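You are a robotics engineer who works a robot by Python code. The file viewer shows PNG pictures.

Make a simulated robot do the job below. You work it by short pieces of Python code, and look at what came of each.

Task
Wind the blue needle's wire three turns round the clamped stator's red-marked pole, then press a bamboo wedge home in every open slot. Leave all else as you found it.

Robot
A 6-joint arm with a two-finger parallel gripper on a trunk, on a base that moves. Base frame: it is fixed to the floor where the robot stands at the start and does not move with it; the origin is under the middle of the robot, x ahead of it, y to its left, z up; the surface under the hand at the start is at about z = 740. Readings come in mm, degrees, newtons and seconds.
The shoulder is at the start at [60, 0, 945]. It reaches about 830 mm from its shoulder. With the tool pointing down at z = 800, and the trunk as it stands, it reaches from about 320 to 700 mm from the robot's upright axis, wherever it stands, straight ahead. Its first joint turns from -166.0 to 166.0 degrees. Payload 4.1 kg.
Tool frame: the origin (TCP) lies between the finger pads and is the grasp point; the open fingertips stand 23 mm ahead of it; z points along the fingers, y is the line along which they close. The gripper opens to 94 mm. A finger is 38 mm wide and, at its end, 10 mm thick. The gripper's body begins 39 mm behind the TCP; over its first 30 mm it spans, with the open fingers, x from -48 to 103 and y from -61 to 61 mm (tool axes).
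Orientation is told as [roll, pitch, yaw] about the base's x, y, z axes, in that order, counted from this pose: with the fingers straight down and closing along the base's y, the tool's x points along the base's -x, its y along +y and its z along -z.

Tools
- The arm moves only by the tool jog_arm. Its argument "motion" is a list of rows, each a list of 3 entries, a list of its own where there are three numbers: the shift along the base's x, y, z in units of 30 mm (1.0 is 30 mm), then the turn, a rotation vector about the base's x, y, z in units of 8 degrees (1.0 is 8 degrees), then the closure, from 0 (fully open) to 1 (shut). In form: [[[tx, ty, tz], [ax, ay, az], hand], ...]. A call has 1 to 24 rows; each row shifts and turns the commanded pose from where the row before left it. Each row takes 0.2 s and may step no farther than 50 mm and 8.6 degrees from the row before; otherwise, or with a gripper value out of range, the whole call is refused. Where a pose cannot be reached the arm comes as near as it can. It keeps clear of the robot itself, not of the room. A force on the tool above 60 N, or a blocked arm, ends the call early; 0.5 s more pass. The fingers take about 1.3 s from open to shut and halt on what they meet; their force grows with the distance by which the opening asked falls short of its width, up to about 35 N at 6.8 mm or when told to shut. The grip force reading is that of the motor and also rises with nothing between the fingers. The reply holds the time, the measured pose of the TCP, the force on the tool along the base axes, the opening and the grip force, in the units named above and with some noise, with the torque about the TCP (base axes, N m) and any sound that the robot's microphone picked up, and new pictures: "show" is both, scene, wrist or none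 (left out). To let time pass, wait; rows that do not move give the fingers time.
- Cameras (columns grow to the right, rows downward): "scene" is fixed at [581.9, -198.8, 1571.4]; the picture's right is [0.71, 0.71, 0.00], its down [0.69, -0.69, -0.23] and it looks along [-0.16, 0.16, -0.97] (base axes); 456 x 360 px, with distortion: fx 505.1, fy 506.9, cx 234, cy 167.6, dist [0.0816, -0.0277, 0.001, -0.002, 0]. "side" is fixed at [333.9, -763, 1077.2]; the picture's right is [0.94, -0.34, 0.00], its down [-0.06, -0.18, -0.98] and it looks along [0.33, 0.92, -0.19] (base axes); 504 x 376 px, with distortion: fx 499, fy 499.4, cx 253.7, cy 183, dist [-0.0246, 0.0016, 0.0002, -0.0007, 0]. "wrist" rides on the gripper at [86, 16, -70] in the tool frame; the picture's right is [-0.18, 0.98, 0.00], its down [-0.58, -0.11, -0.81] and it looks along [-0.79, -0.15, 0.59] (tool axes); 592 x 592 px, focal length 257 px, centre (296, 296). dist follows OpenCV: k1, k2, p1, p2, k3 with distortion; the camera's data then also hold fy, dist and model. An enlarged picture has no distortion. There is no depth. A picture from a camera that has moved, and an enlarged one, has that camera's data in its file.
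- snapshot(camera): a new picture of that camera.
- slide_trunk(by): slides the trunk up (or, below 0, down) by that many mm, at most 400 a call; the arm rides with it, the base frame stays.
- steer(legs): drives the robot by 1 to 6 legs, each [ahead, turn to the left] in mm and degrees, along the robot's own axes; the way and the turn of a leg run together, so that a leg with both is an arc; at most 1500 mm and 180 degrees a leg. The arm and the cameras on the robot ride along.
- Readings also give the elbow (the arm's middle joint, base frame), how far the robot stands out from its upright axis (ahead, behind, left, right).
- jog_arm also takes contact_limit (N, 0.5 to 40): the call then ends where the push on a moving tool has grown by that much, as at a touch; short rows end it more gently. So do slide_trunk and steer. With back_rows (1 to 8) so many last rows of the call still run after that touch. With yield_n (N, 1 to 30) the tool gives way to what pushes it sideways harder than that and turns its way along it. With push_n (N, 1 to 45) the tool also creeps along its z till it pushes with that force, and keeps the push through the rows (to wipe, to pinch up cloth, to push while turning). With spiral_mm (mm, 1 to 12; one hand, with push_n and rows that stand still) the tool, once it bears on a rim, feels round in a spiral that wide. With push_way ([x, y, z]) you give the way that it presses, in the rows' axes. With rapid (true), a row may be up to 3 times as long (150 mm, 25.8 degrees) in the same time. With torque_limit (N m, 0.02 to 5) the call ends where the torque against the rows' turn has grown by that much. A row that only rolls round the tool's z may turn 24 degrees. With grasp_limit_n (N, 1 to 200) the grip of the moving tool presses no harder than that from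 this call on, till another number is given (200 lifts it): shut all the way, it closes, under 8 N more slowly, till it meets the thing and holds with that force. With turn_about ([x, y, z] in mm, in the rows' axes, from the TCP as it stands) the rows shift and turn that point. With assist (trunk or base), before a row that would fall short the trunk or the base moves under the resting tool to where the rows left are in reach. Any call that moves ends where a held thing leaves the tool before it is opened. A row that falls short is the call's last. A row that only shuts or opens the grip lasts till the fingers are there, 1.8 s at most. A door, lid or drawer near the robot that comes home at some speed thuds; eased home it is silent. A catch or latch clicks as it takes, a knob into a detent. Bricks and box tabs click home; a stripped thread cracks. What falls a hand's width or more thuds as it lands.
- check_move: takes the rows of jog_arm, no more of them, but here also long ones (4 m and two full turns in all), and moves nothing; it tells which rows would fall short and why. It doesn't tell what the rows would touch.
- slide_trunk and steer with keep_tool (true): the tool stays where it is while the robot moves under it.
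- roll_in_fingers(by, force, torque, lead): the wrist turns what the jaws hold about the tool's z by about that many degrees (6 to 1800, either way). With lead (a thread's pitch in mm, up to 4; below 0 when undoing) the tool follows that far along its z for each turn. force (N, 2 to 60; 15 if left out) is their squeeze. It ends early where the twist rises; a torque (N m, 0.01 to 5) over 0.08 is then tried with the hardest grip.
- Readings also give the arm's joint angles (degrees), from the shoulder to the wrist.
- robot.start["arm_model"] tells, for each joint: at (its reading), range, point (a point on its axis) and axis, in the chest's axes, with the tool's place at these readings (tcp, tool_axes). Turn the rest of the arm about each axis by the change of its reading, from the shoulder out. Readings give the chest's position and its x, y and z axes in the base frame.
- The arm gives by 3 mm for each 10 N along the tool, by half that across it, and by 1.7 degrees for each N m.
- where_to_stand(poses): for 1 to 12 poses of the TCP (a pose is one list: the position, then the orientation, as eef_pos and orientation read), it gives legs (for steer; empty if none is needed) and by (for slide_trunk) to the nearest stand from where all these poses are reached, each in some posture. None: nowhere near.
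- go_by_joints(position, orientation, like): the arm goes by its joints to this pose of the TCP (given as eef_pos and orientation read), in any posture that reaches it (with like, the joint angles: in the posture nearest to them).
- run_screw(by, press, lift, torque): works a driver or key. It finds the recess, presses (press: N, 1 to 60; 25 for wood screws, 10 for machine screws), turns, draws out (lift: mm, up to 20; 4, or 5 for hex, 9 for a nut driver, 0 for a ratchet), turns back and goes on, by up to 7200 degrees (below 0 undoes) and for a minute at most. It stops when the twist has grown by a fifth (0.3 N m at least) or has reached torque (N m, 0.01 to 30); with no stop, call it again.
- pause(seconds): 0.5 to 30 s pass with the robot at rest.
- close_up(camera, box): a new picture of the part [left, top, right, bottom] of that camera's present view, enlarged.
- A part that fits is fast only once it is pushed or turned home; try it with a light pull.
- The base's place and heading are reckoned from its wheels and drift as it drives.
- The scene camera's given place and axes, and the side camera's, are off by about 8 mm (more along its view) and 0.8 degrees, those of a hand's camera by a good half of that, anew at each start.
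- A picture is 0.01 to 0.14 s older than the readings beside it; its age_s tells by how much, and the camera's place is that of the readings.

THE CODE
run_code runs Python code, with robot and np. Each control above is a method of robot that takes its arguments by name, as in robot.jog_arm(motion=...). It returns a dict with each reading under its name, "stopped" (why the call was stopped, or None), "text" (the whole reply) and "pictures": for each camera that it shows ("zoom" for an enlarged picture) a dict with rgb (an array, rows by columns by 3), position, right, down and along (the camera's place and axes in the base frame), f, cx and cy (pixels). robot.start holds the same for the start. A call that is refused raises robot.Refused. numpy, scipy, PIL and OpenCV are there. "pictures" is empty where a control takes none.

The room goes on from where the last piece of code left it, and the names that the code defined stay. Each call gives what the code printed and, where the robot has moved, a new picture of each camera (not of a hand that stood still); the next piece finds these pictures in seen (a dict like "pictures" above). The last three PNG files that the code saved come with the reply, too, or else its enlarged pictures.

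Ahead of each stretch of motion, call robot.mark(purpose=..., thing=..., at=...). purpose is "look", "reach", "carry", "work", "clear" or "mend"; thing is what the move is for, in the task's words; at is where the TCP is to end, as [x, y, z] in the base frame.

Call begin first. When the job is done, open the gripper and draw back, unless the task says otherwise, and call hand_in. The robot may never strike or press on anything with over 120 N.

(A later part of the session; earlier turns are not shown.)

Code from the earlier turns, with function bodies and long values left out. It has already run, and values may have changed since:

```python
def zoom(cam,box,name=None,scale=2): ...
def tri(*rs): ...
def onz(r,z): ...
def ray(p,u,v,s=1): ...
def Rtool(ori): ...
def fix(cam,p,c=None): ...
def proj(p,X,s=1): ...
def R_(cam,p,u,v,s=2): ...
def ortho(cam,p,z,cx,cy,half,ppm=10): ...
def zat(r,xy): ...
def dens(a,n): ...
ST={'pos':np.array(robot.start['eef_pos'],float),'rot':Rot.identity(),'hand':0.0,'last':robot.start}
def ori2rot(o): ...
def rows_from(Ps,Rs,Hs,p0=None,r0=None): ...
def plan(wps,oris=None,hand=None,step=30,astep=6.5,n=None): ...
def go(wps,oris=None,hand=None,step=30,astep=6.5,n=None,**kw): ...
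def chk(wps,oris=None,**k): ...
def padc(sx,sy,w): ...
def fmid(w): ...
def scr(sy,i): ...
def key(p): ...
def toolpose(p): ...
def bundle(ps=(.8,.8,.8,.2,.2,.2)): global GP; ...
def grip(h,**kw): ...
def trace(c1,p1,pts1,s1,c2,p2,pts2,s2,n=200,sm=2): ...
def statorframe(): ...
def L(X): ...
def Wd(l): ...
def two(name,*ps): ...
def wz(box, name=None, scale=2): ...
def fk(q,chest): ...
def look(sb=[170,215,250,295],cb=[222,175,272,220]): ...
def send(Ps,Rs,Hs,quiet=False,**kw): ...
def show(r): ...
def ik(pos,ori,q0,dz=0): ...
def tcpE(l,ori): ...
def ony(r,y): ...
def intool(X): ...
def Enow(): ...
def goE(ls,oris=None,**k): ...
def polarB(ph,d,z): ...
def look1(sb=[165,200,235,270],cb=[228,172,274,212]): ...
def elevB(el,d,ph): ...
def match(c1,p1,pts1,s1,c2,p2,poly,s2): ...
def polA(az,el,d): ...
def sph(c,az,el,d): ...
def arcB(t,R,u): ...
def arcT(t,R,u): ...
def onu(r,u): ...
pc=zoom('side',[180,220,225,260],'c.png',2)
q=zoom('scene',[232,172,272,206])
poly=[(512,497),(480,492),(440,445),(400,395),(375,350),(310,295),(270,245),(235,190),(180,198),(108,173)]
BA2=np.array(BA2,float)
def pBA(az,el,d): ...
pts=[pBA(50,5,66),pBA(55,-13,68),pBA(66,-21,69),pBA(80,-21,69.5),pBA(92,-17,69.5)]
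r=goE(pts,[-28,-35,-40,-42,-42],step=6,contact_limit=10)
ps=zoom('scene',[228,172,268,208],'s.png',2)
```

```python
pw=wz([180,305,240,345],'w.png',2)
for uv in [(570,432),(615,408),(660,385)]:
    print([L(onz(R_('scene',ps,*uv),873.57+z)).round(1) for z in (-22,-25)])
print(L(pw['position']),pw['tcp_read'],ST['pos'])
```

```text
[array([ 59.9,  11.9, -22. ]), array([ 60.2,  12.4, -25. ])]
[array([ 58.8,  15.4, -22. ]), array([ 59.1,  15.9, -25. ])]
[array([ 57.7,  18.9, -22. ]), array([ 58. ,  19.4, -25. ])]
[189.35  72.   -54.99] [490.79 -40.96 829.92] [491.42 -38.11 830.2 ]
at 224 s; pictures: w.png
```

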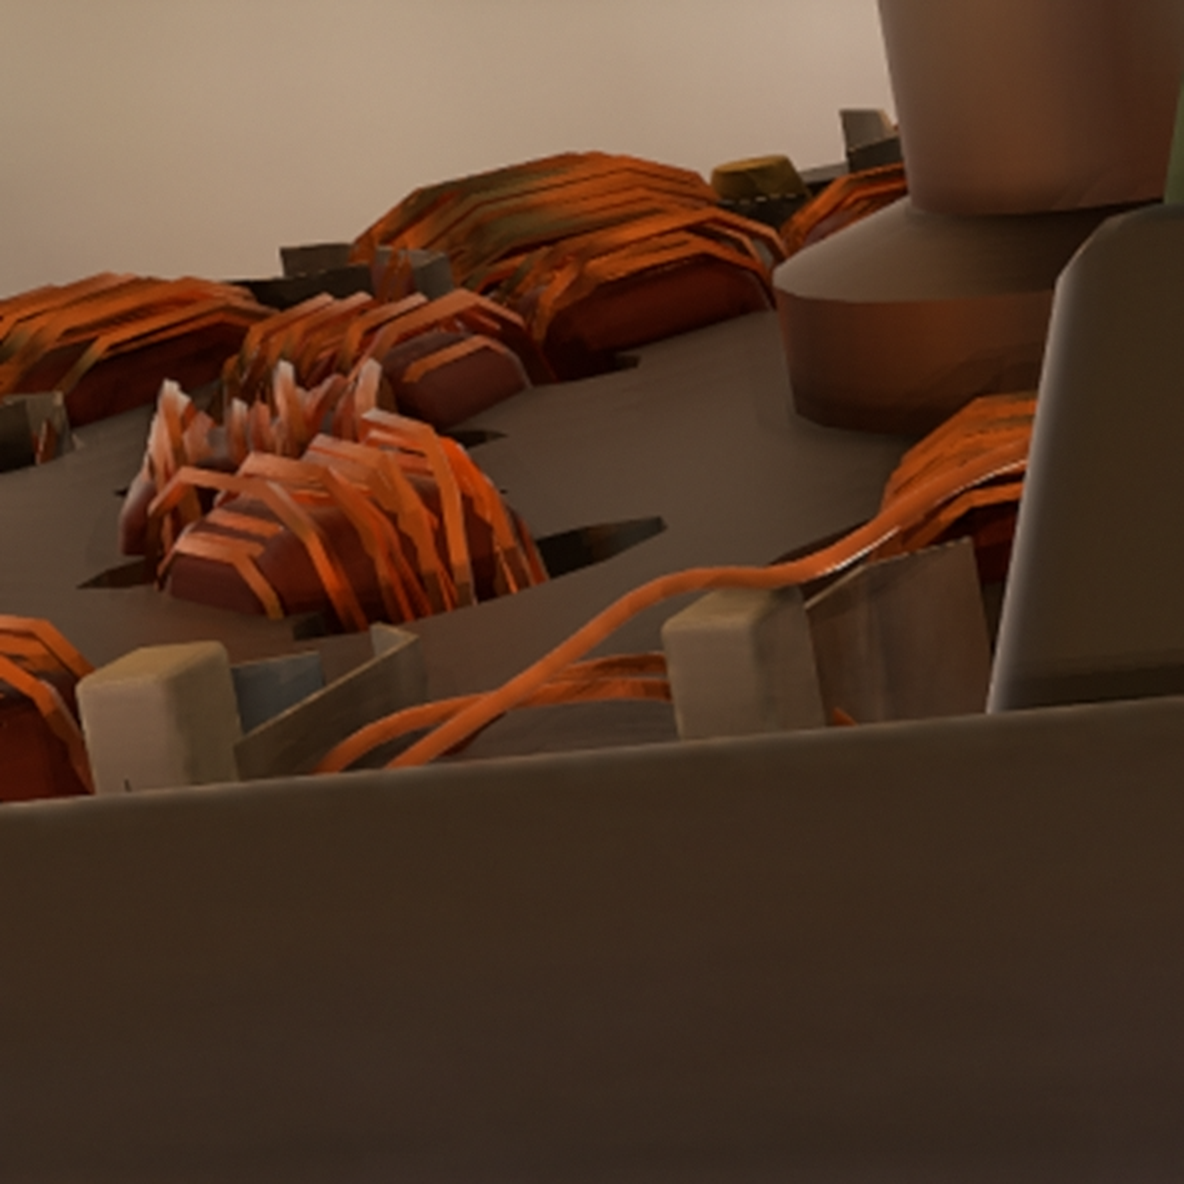

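```python
pts=[pBA(97,-19,71),pBA(101,-18,73.5)]
print(np.round(pts,1))
robot.mark(purpose='mend',thing='wire back behind the post of the red-marked pole',at=list(map(float,tcpE(pts[-1],[0,-38,0]))))
r=goE(pts,[-40,-38],step=3,contact_limit=7)
print(robot.pause(seconds=0.5)['mean force'])
pw=wz([170,290,250,345],'w.png',2)
ps=zoom('scene',[228,172,268,208],'s.png',2)
```

```text
[[ 49.3  58.6 -43.1]
 [ 44.2  60.6 -42.7]]
t 226.2 pos [501.4, -38.6, 826.8] cmd [502.32 -36.11 829.4 ] ori [-0.1, -40.8, -0.2] F [-1.7, -6.6, 2.9]  w 0.0 g 27.7 J [6.7, -4.0, 0.0, 122.2, 11.3, 21.7, -15.4] 
E [ 44.16  60.62 -42.71]
[-1.46, -6.83, 2.99]
at 229 s; pictures: scene, wrist, side, w.png, s.png
```

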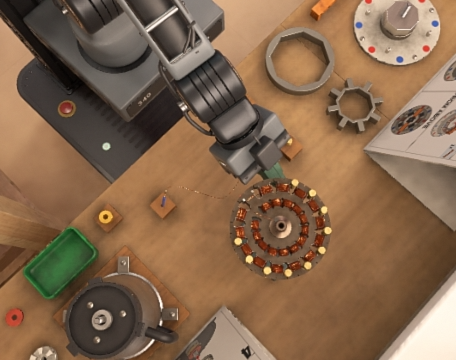

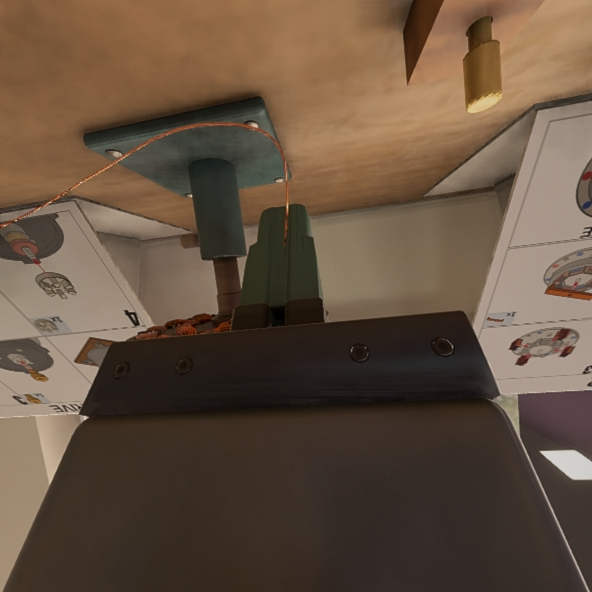

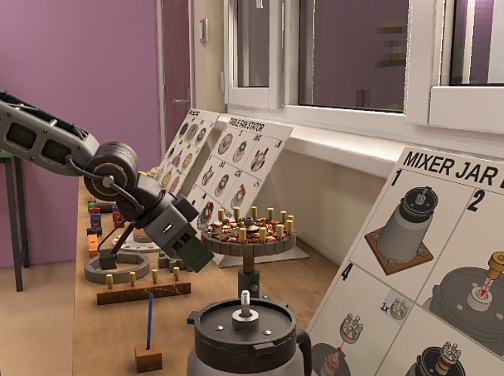

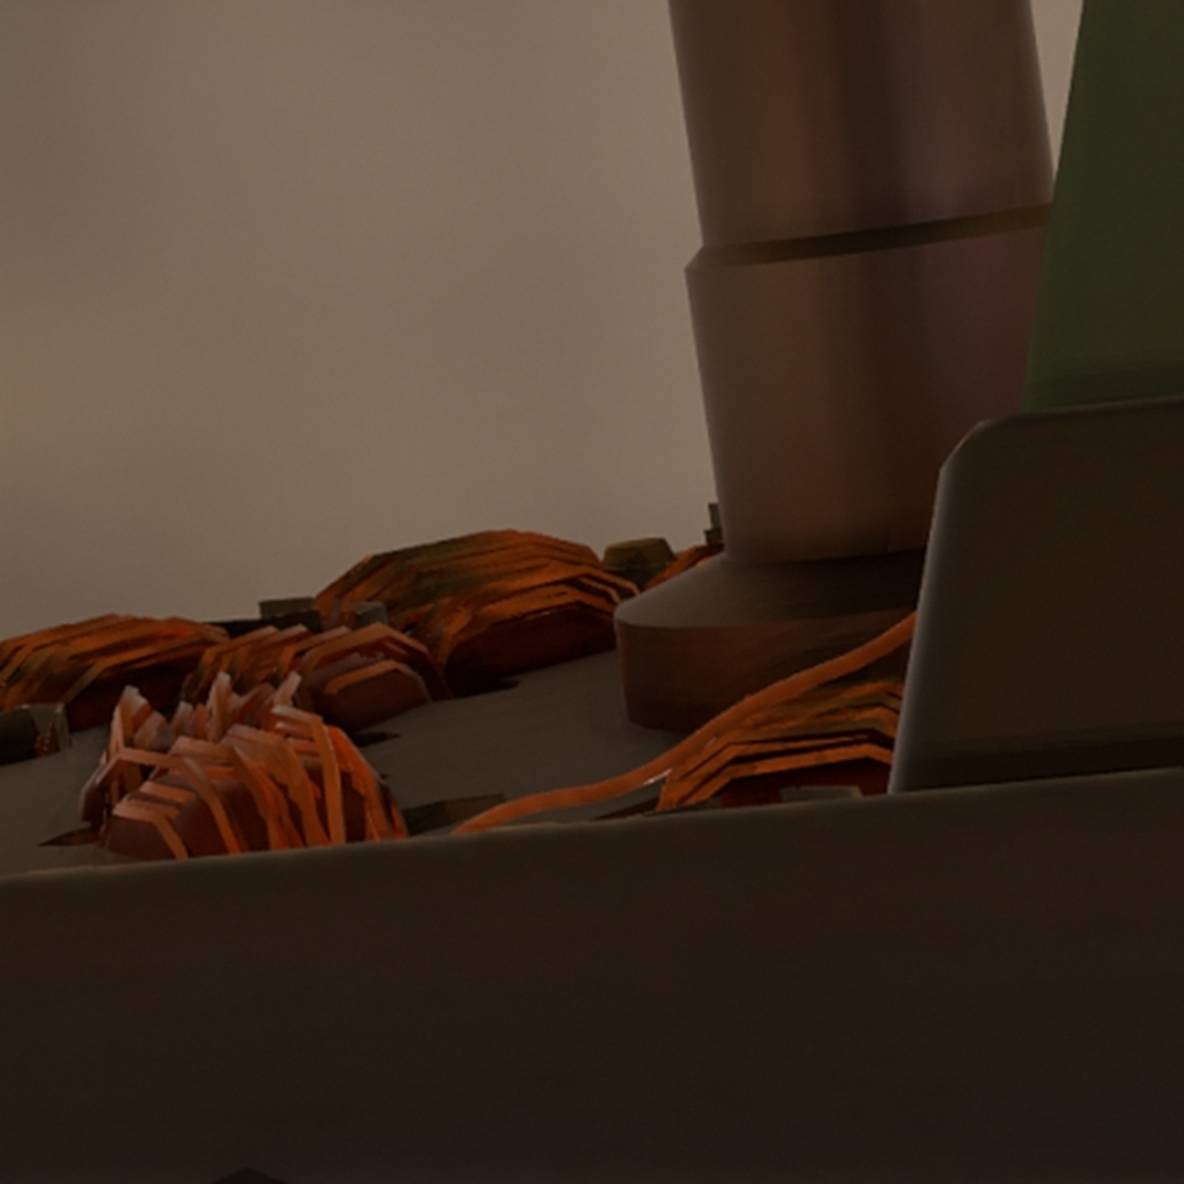

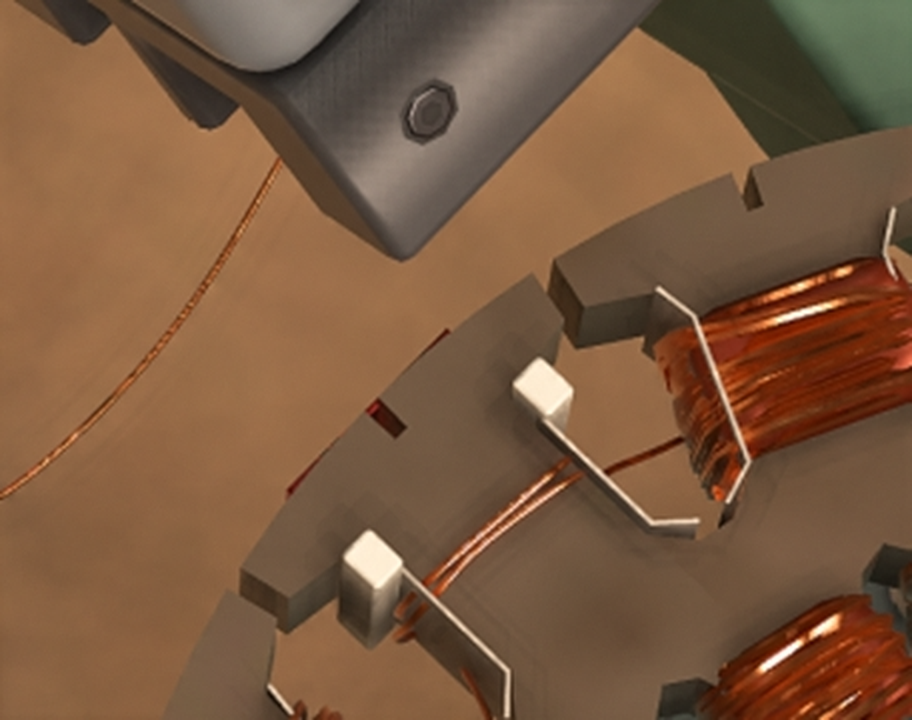

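```python
pts=[[50,63.3,-28],[56,63.6,-16],[60,63.3,-12]]
robot.mark(purpose='work',thing='wire round the red-marked pole',at=list(map(float,tcpE(pts[-1],[0,-38,0]))))
r=goE(pts,[-38,-38,-38],step=5,contact_limit=9)
print(robot.pause(seconds=0.5)['mean force'])
pw=wz([165,255,250,320],'w.png',2)
ps=zoom('scene',[228,172,268,208],'s.png',2)
```

```text
t 231.8 pos [488.2, -35.8, 856.4] cmd [486.53 -33.15 860.12] ori [0.0, -40.3, -0.1] F [0.4, -3.8, -2.3]  w 0.0 g 27.5 J [6.5, -8.5, 0.0, 121.5, 9.0, 27.2, -12.9] 
E [ 60.   63.3 -12. ]
[0.61, -4.86, -1.99]
at 234 s; pictures: scene, wrist, side, w.png, s.png
```

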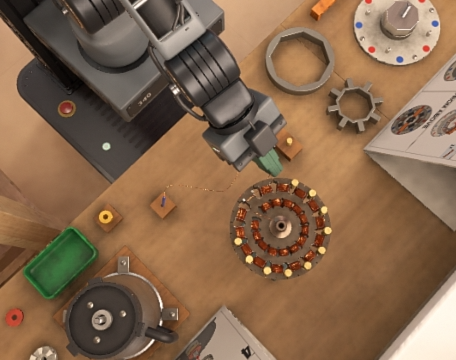

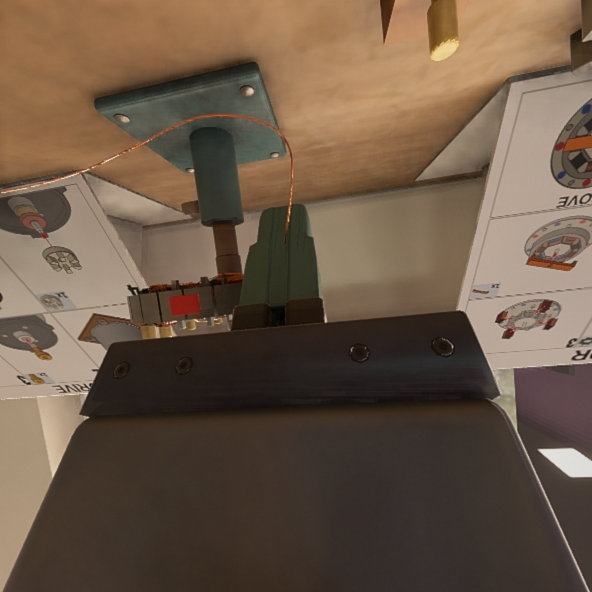

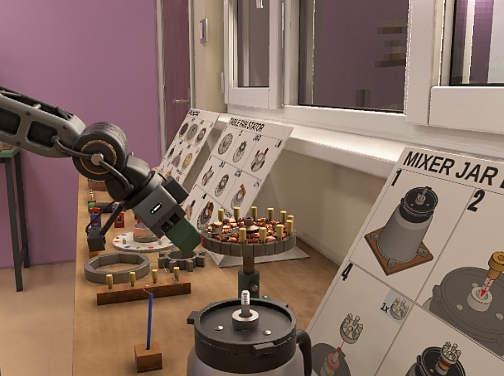

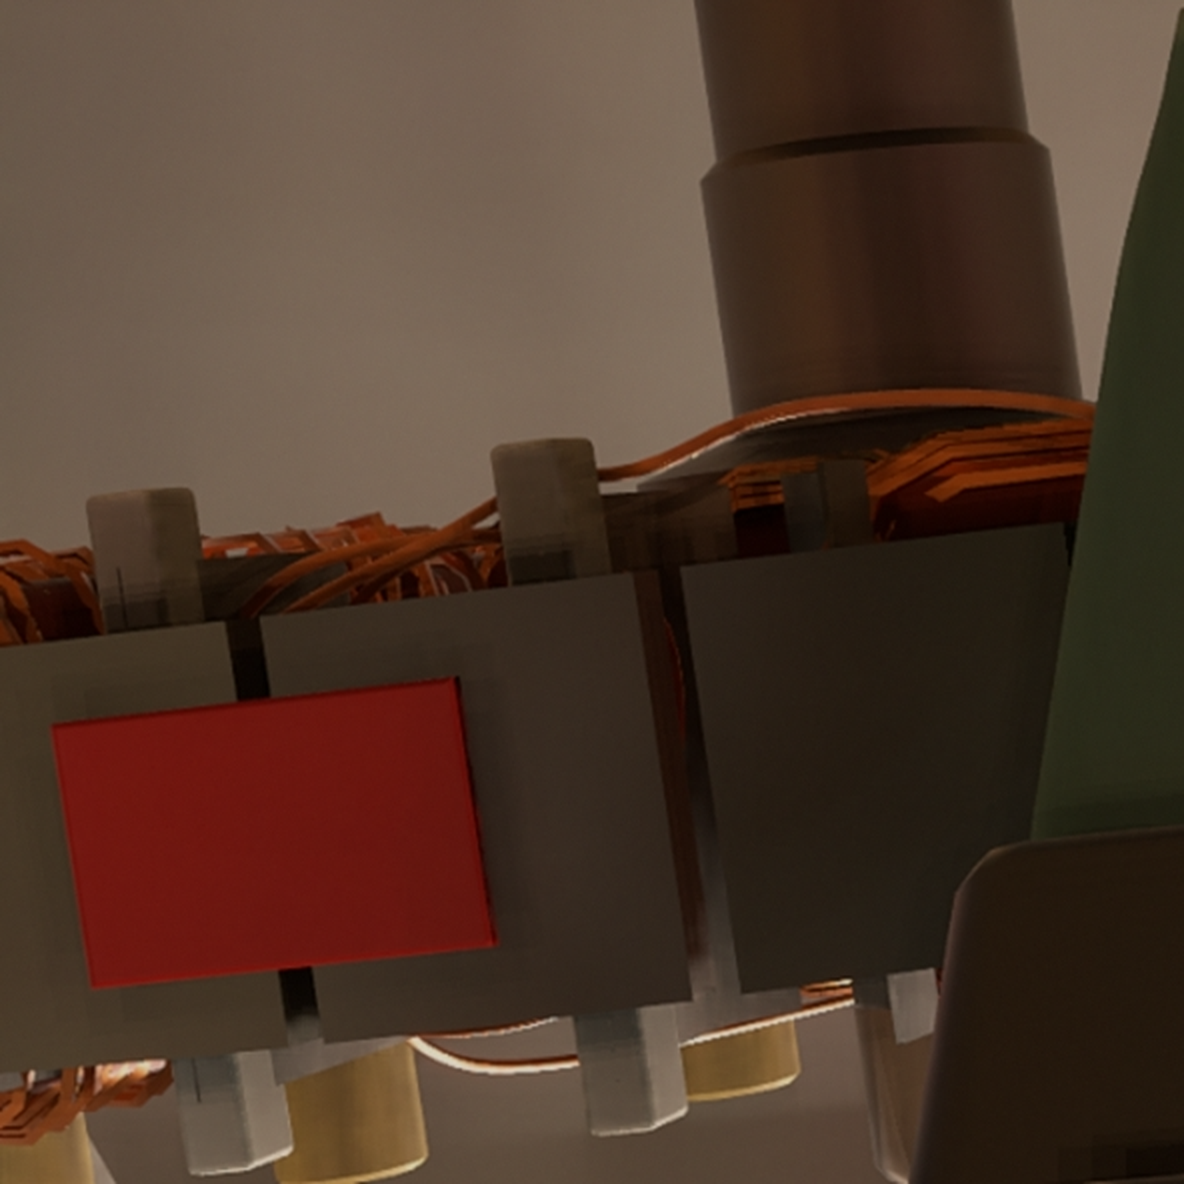

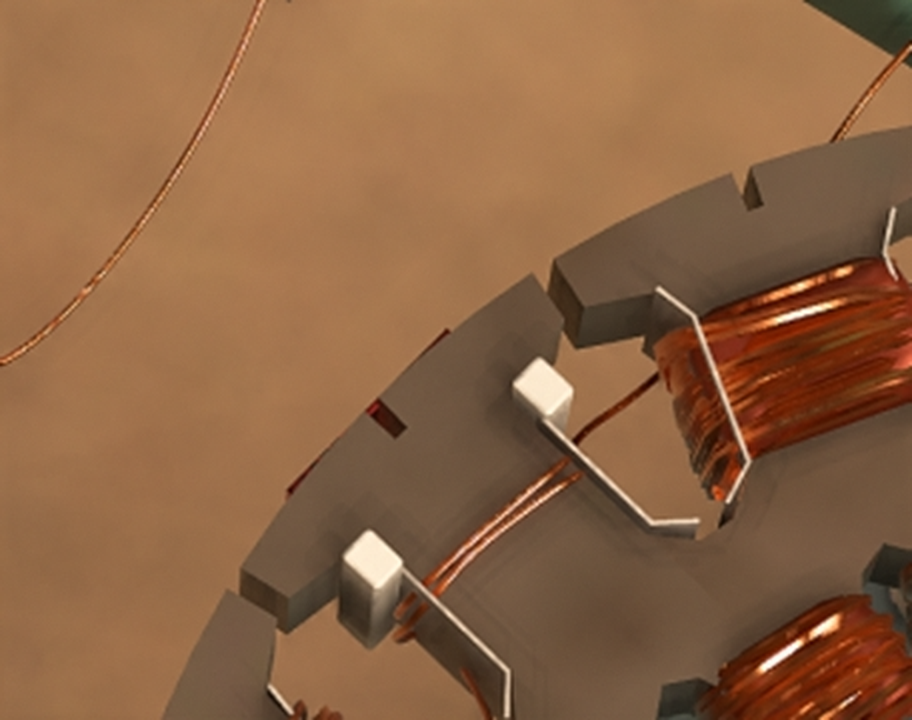

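```python
pts=[polarB(86,53.6,-9),polarB(80,53.4,-7),polarB(70,53.6,-7)]
oris=[[0,-38,3],[0,-38,8],[0,-38,15]]
robot.mark(purpose='work',thing='wire round the red-marked pole',at=list(map(float,tcpE(pts[-1],oris[-1]))))
r=goE(pts,oris,step=3,contact_limit=8)
print(robot.pause(seconds=0.5)['mean force'])
pw=wz([165,245,260,320],'w.png',2)
ps=zoom('scene',[228,172,268,208],'s.png',2)
```

```text
t 237.1 pos [469.5, -44.3, 863.2] cmd [469.44 -41.71 865.12] ori [0.3, -40.3, 14.7] F [2.2, -5.0, -2.6]  w 0.0 g 28.0 J [13.9, -10.0, 0.0, 121.8, 32.5, 36.0, -49.8] 
E [77.83 60.37 -7.  ]
[2.14, -4.49, -1.8]
at 238 s; pictures: scene, wrist, side, w.png, s.png
```

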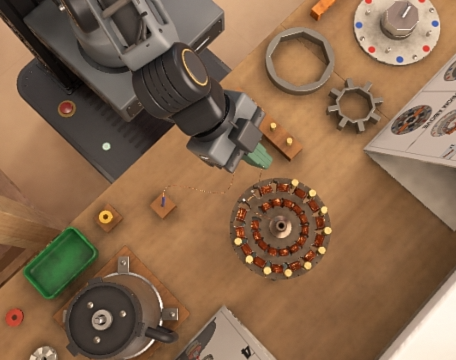

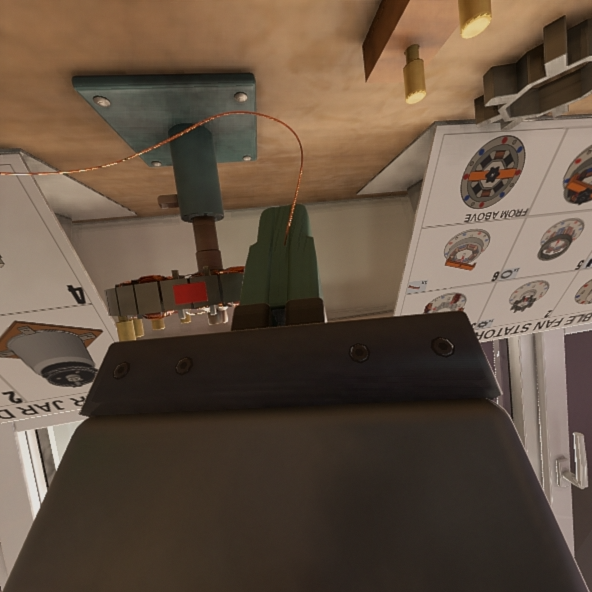

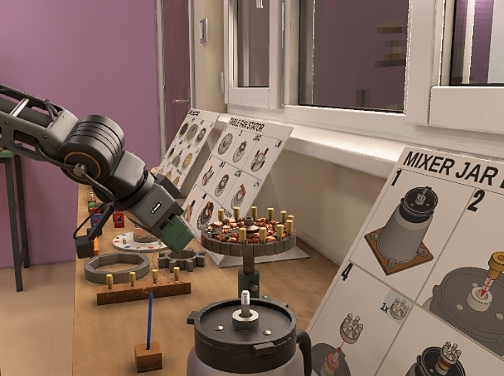

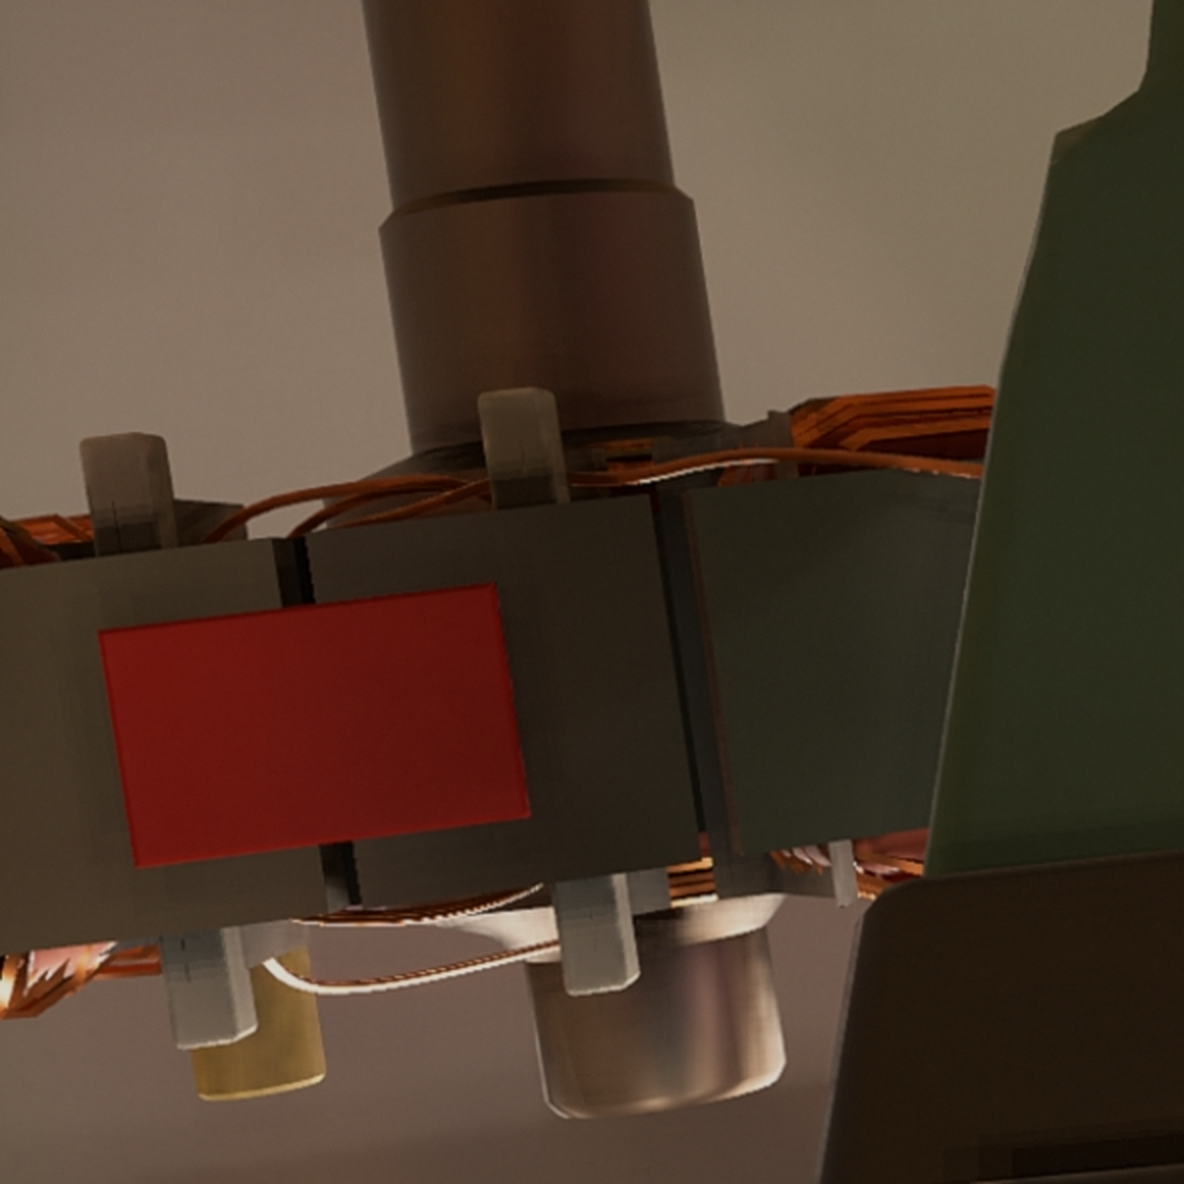

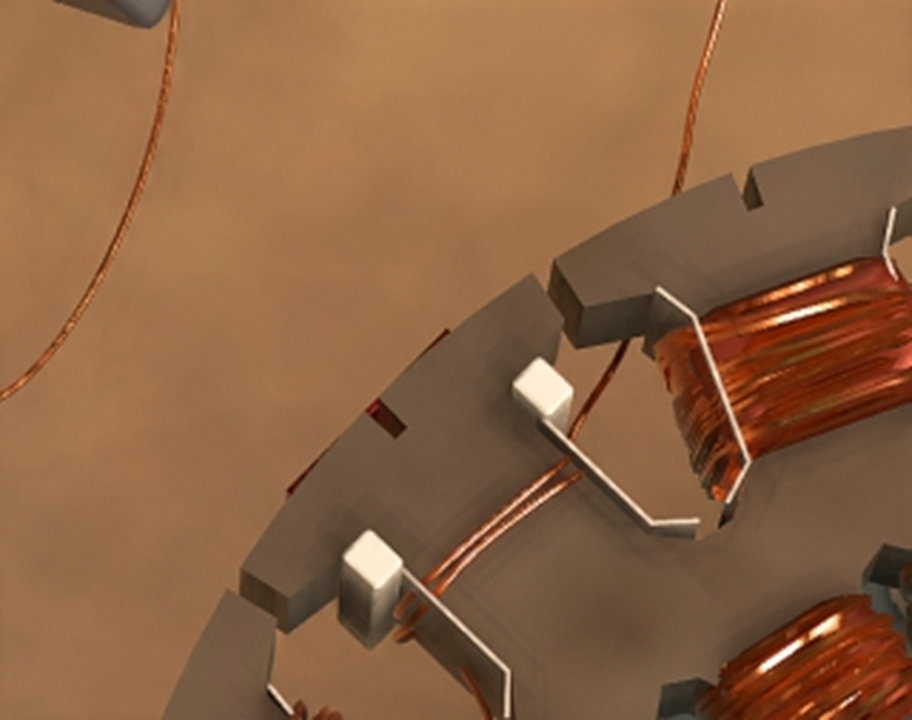

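```python
pts=[polarB(58,53.9,-8),polarB(46,53.9,-8)]
oris=[[0,-38,22],[0,-38,28]]
robot.mark(purpose='work',thing='wire round the red-marked pole',at=list(map(float,tcpE(pts[-1],oris[-1]))))
r=goE(pts,oris,step=3,contact_limit=9)
print(robot.pause(seconds=0.5)['mean force'])
pw=wz([175,245,270,320],'w.png',2)
ps=zoom('scene',[228,172,268,208],'s.png',2)
```

```text
t 239.9 pos [454.2, -59.8, 859.7] cmd [452.03 -57.81 864.12] ori [-0.3, -40.4, 28.1] F [5.7, -4.7, -1.8]  w 0.0 g 27.6 J [21.2, -9.1, 0.0, 121.1, 41.7, 47.0, -72.6] 
E [96.94 48.77 -8.  ]
[5.87, -4.14, -2.02]
at 240 s; pictures: scene, wrist, side, w.png, s.png
```

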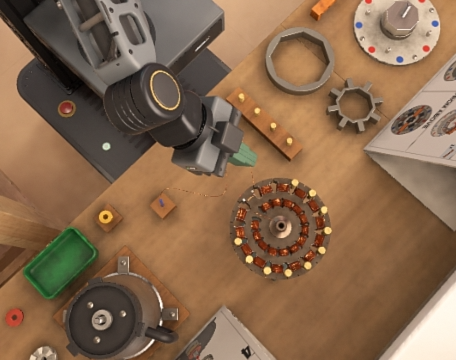

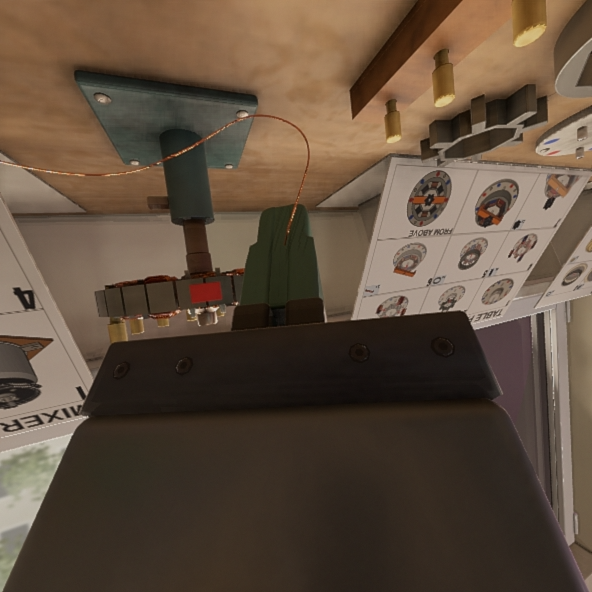

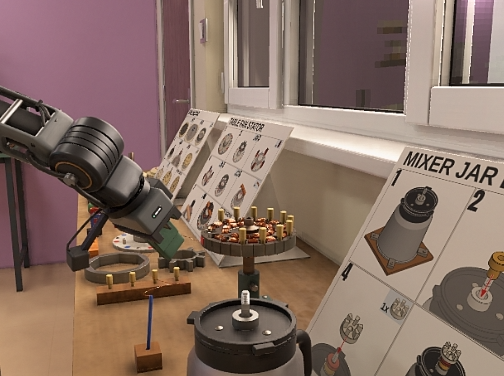

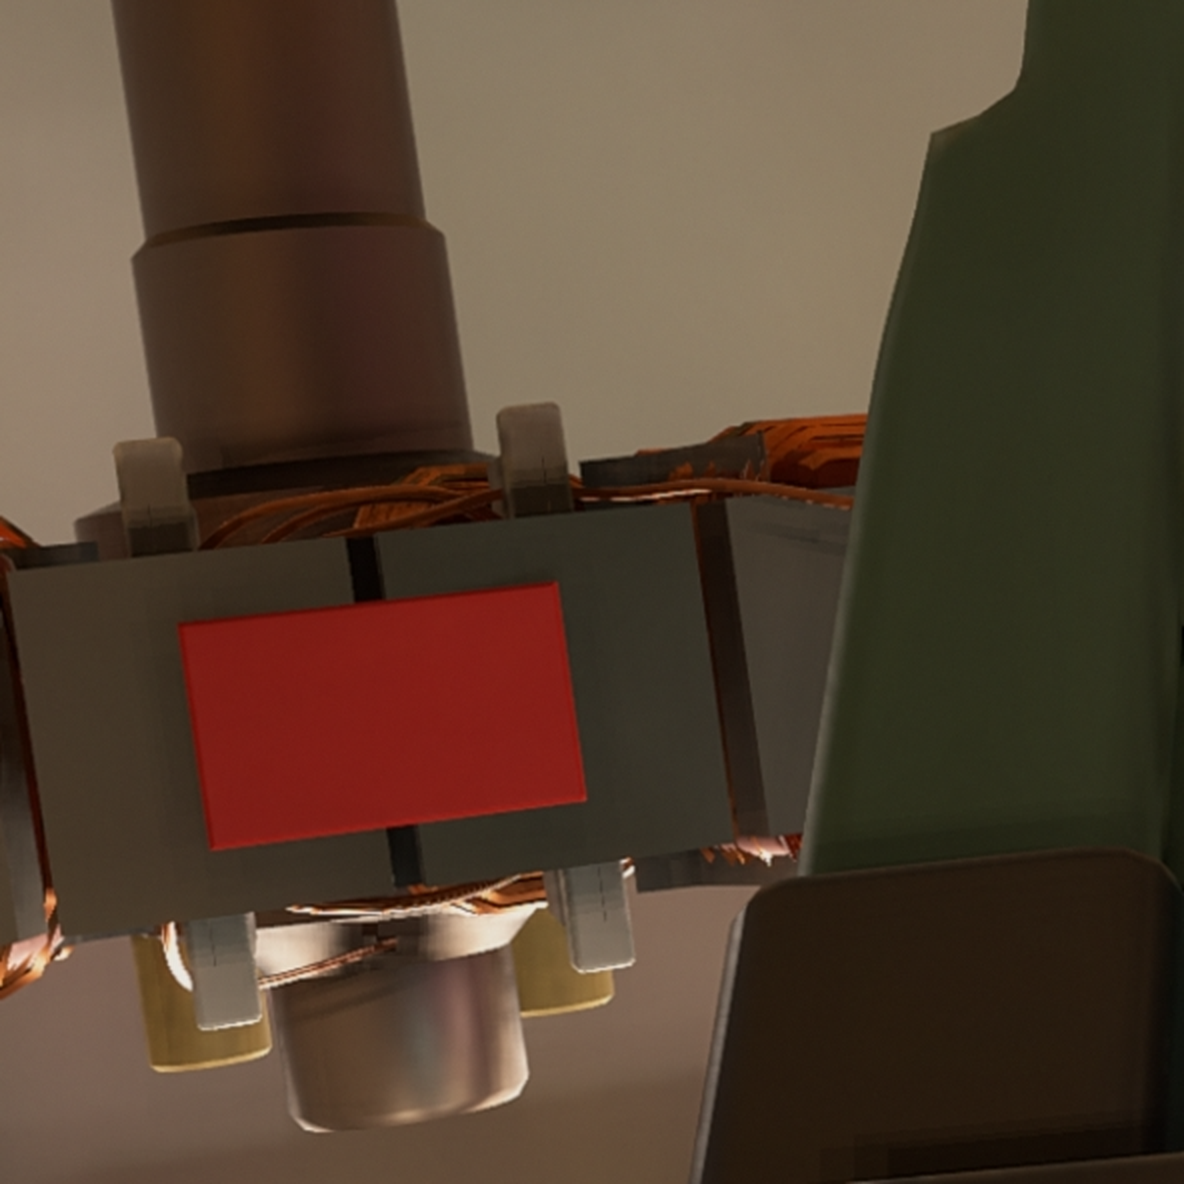

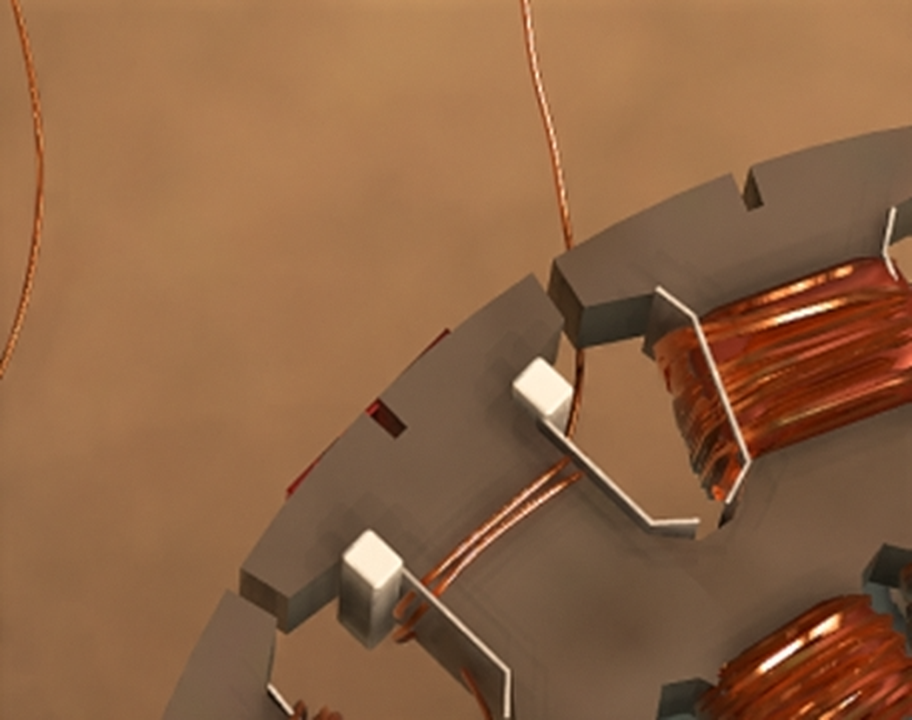

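```python
pts=[polarB(39,53.2,-7.5),polarB(32,52.6,-7)]
oris=[[0,-38,32],[0,-38,36]]
robot.mark(purpose='work',thing='wire round the red-marked pole',at=list(map(float,tcpE(pts[-1],oris[-1]))))
r=goE(pts,oris,step=2.5,contact_limit=9)
print(robot.pause(seconds=0.5)['mean force'])
pw=wz([185,245,270,320],'w.png',2)
ps=zoom('scene',[228,172,268,208],'s.png',2)
```

```text
t 242.2 pos [448.5, -73.4, 862.5] cmd [446.37 -71.29 865.12] ori [0.1, -40.5, 35.9] F [7.0, -2.2, -2.0]  w 0.0 g 27.7 J [25.4, -6.6, 0.0, 118.5, 44.1, 55.0, -83.4] 
E [104.11  37.87  -7.  ]
[6.29, -3.16, -1.62]
at 243 s; pictures: scene, wrist, side, w.png, s.png
```

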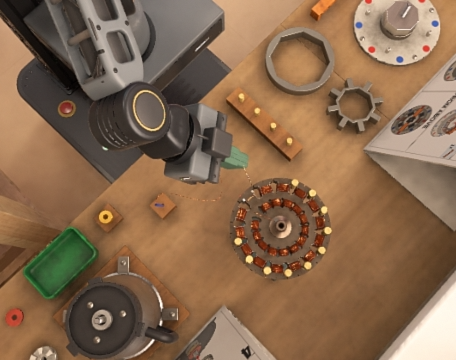

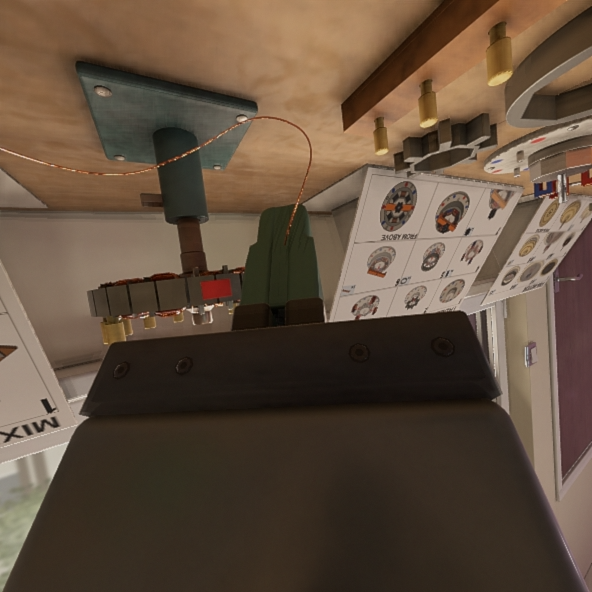

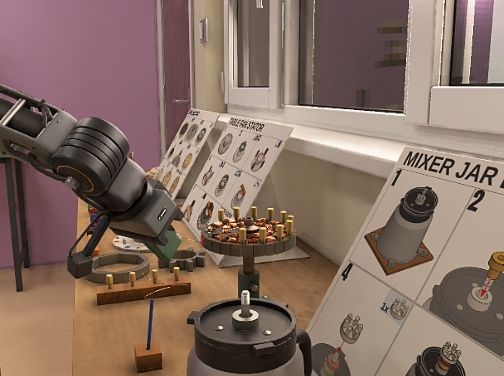

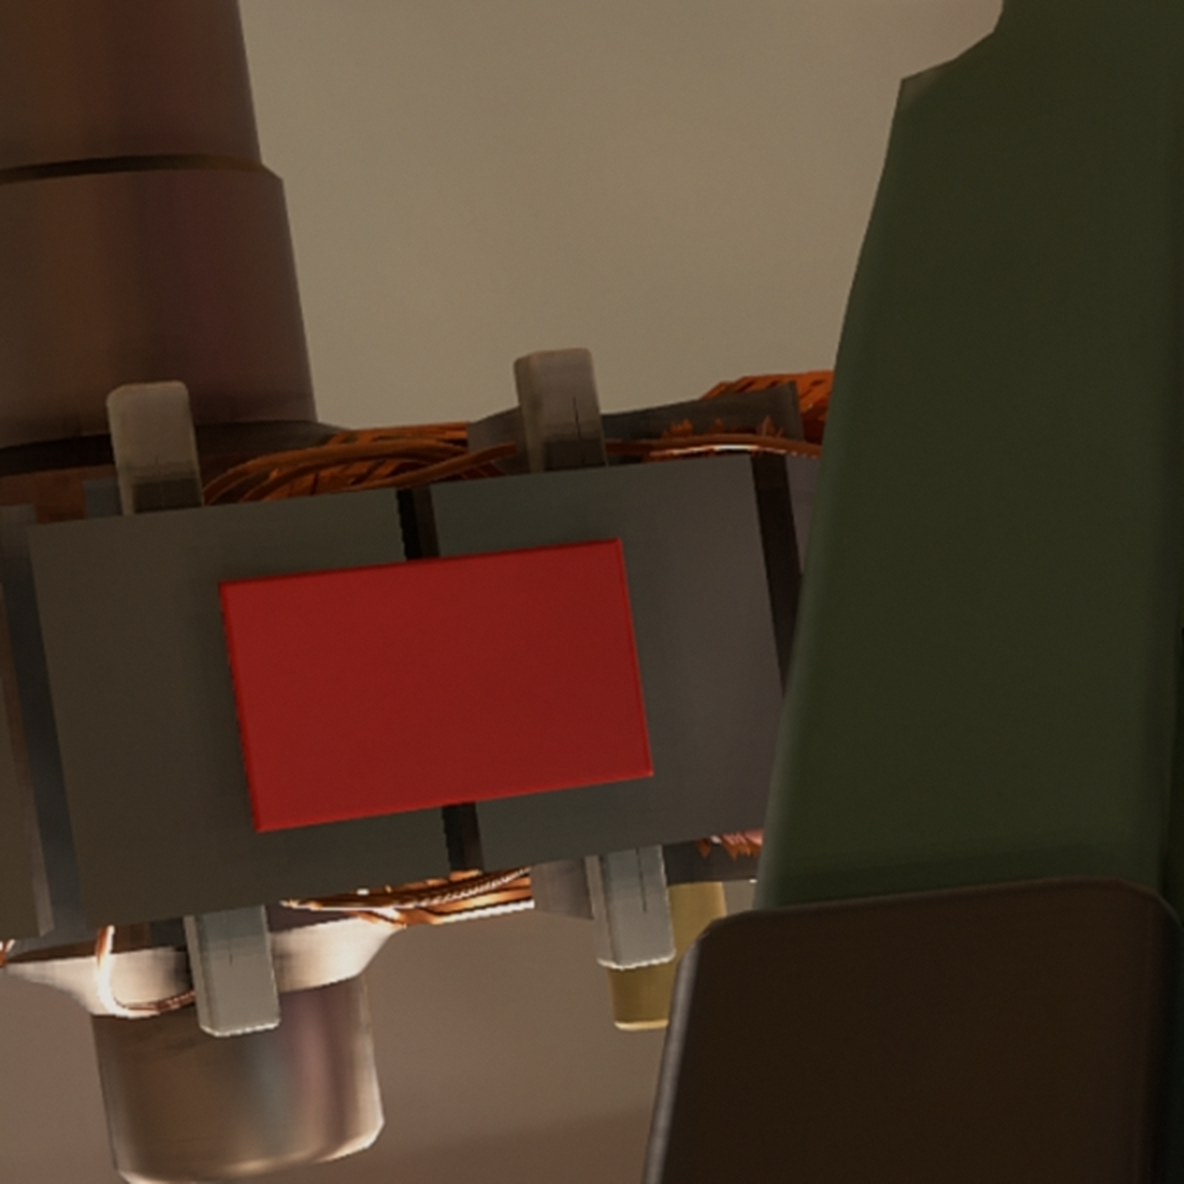

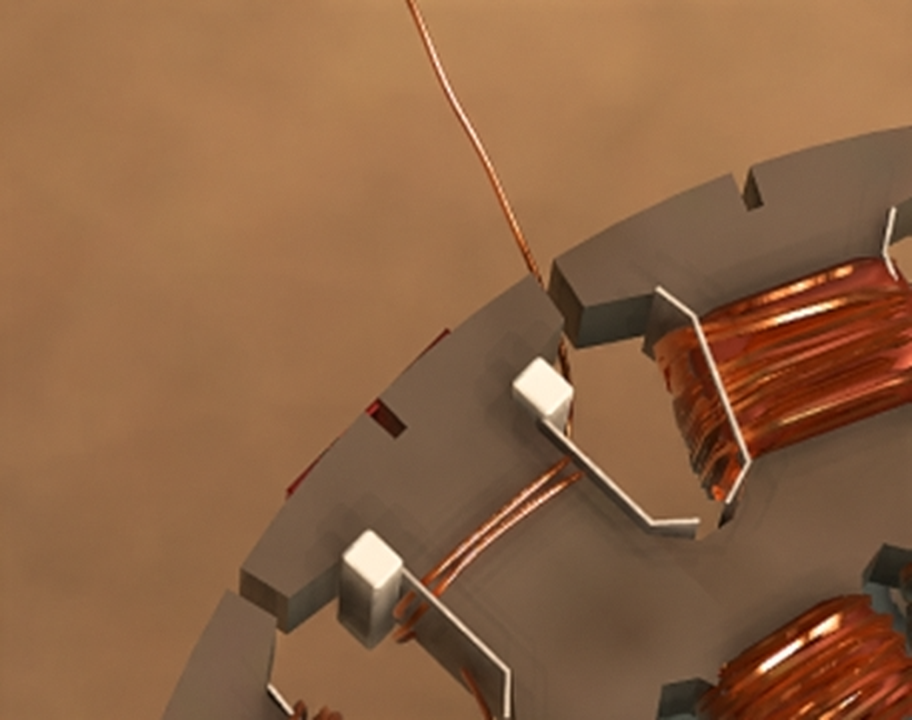

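```python
pts=[polarB(27,51.8,-6),polarB(23,50.8,-3.5)]
oris=[[0,-37,41],[0,-36,46]]
robot.mark(purpose='work',thing='wire round the red-marked pole',at=list(map(float,tcpE(pts[-1],oris[-1]))))
r=goE(pts,oris,step=2,contact_limit=9)
print(robot.pause(seconds=0.5)['mean force'])
pw=wz([185,240,270,315],'w.png',2)
ps=zoom('scene',[228,172,268,208],'s.png',2)
```

```text
t 244.7 pos [447.7, -83.8, 865.7] cmd [446.67 -82.33 869.42] ori [0.2, -38.5, 45.8] F [4.2, -0.8, -1.8]  w 0.0 g 28.2 J [27.7, -2.4, 0.0, 112.8, 41.6, 64.0, -90.5] 
E [106.26  29.85  -3.5 ]
[5.26, -0.96, -1.64]
at 245 s; pictures: scene, wrist, side, w.png, s.png
```

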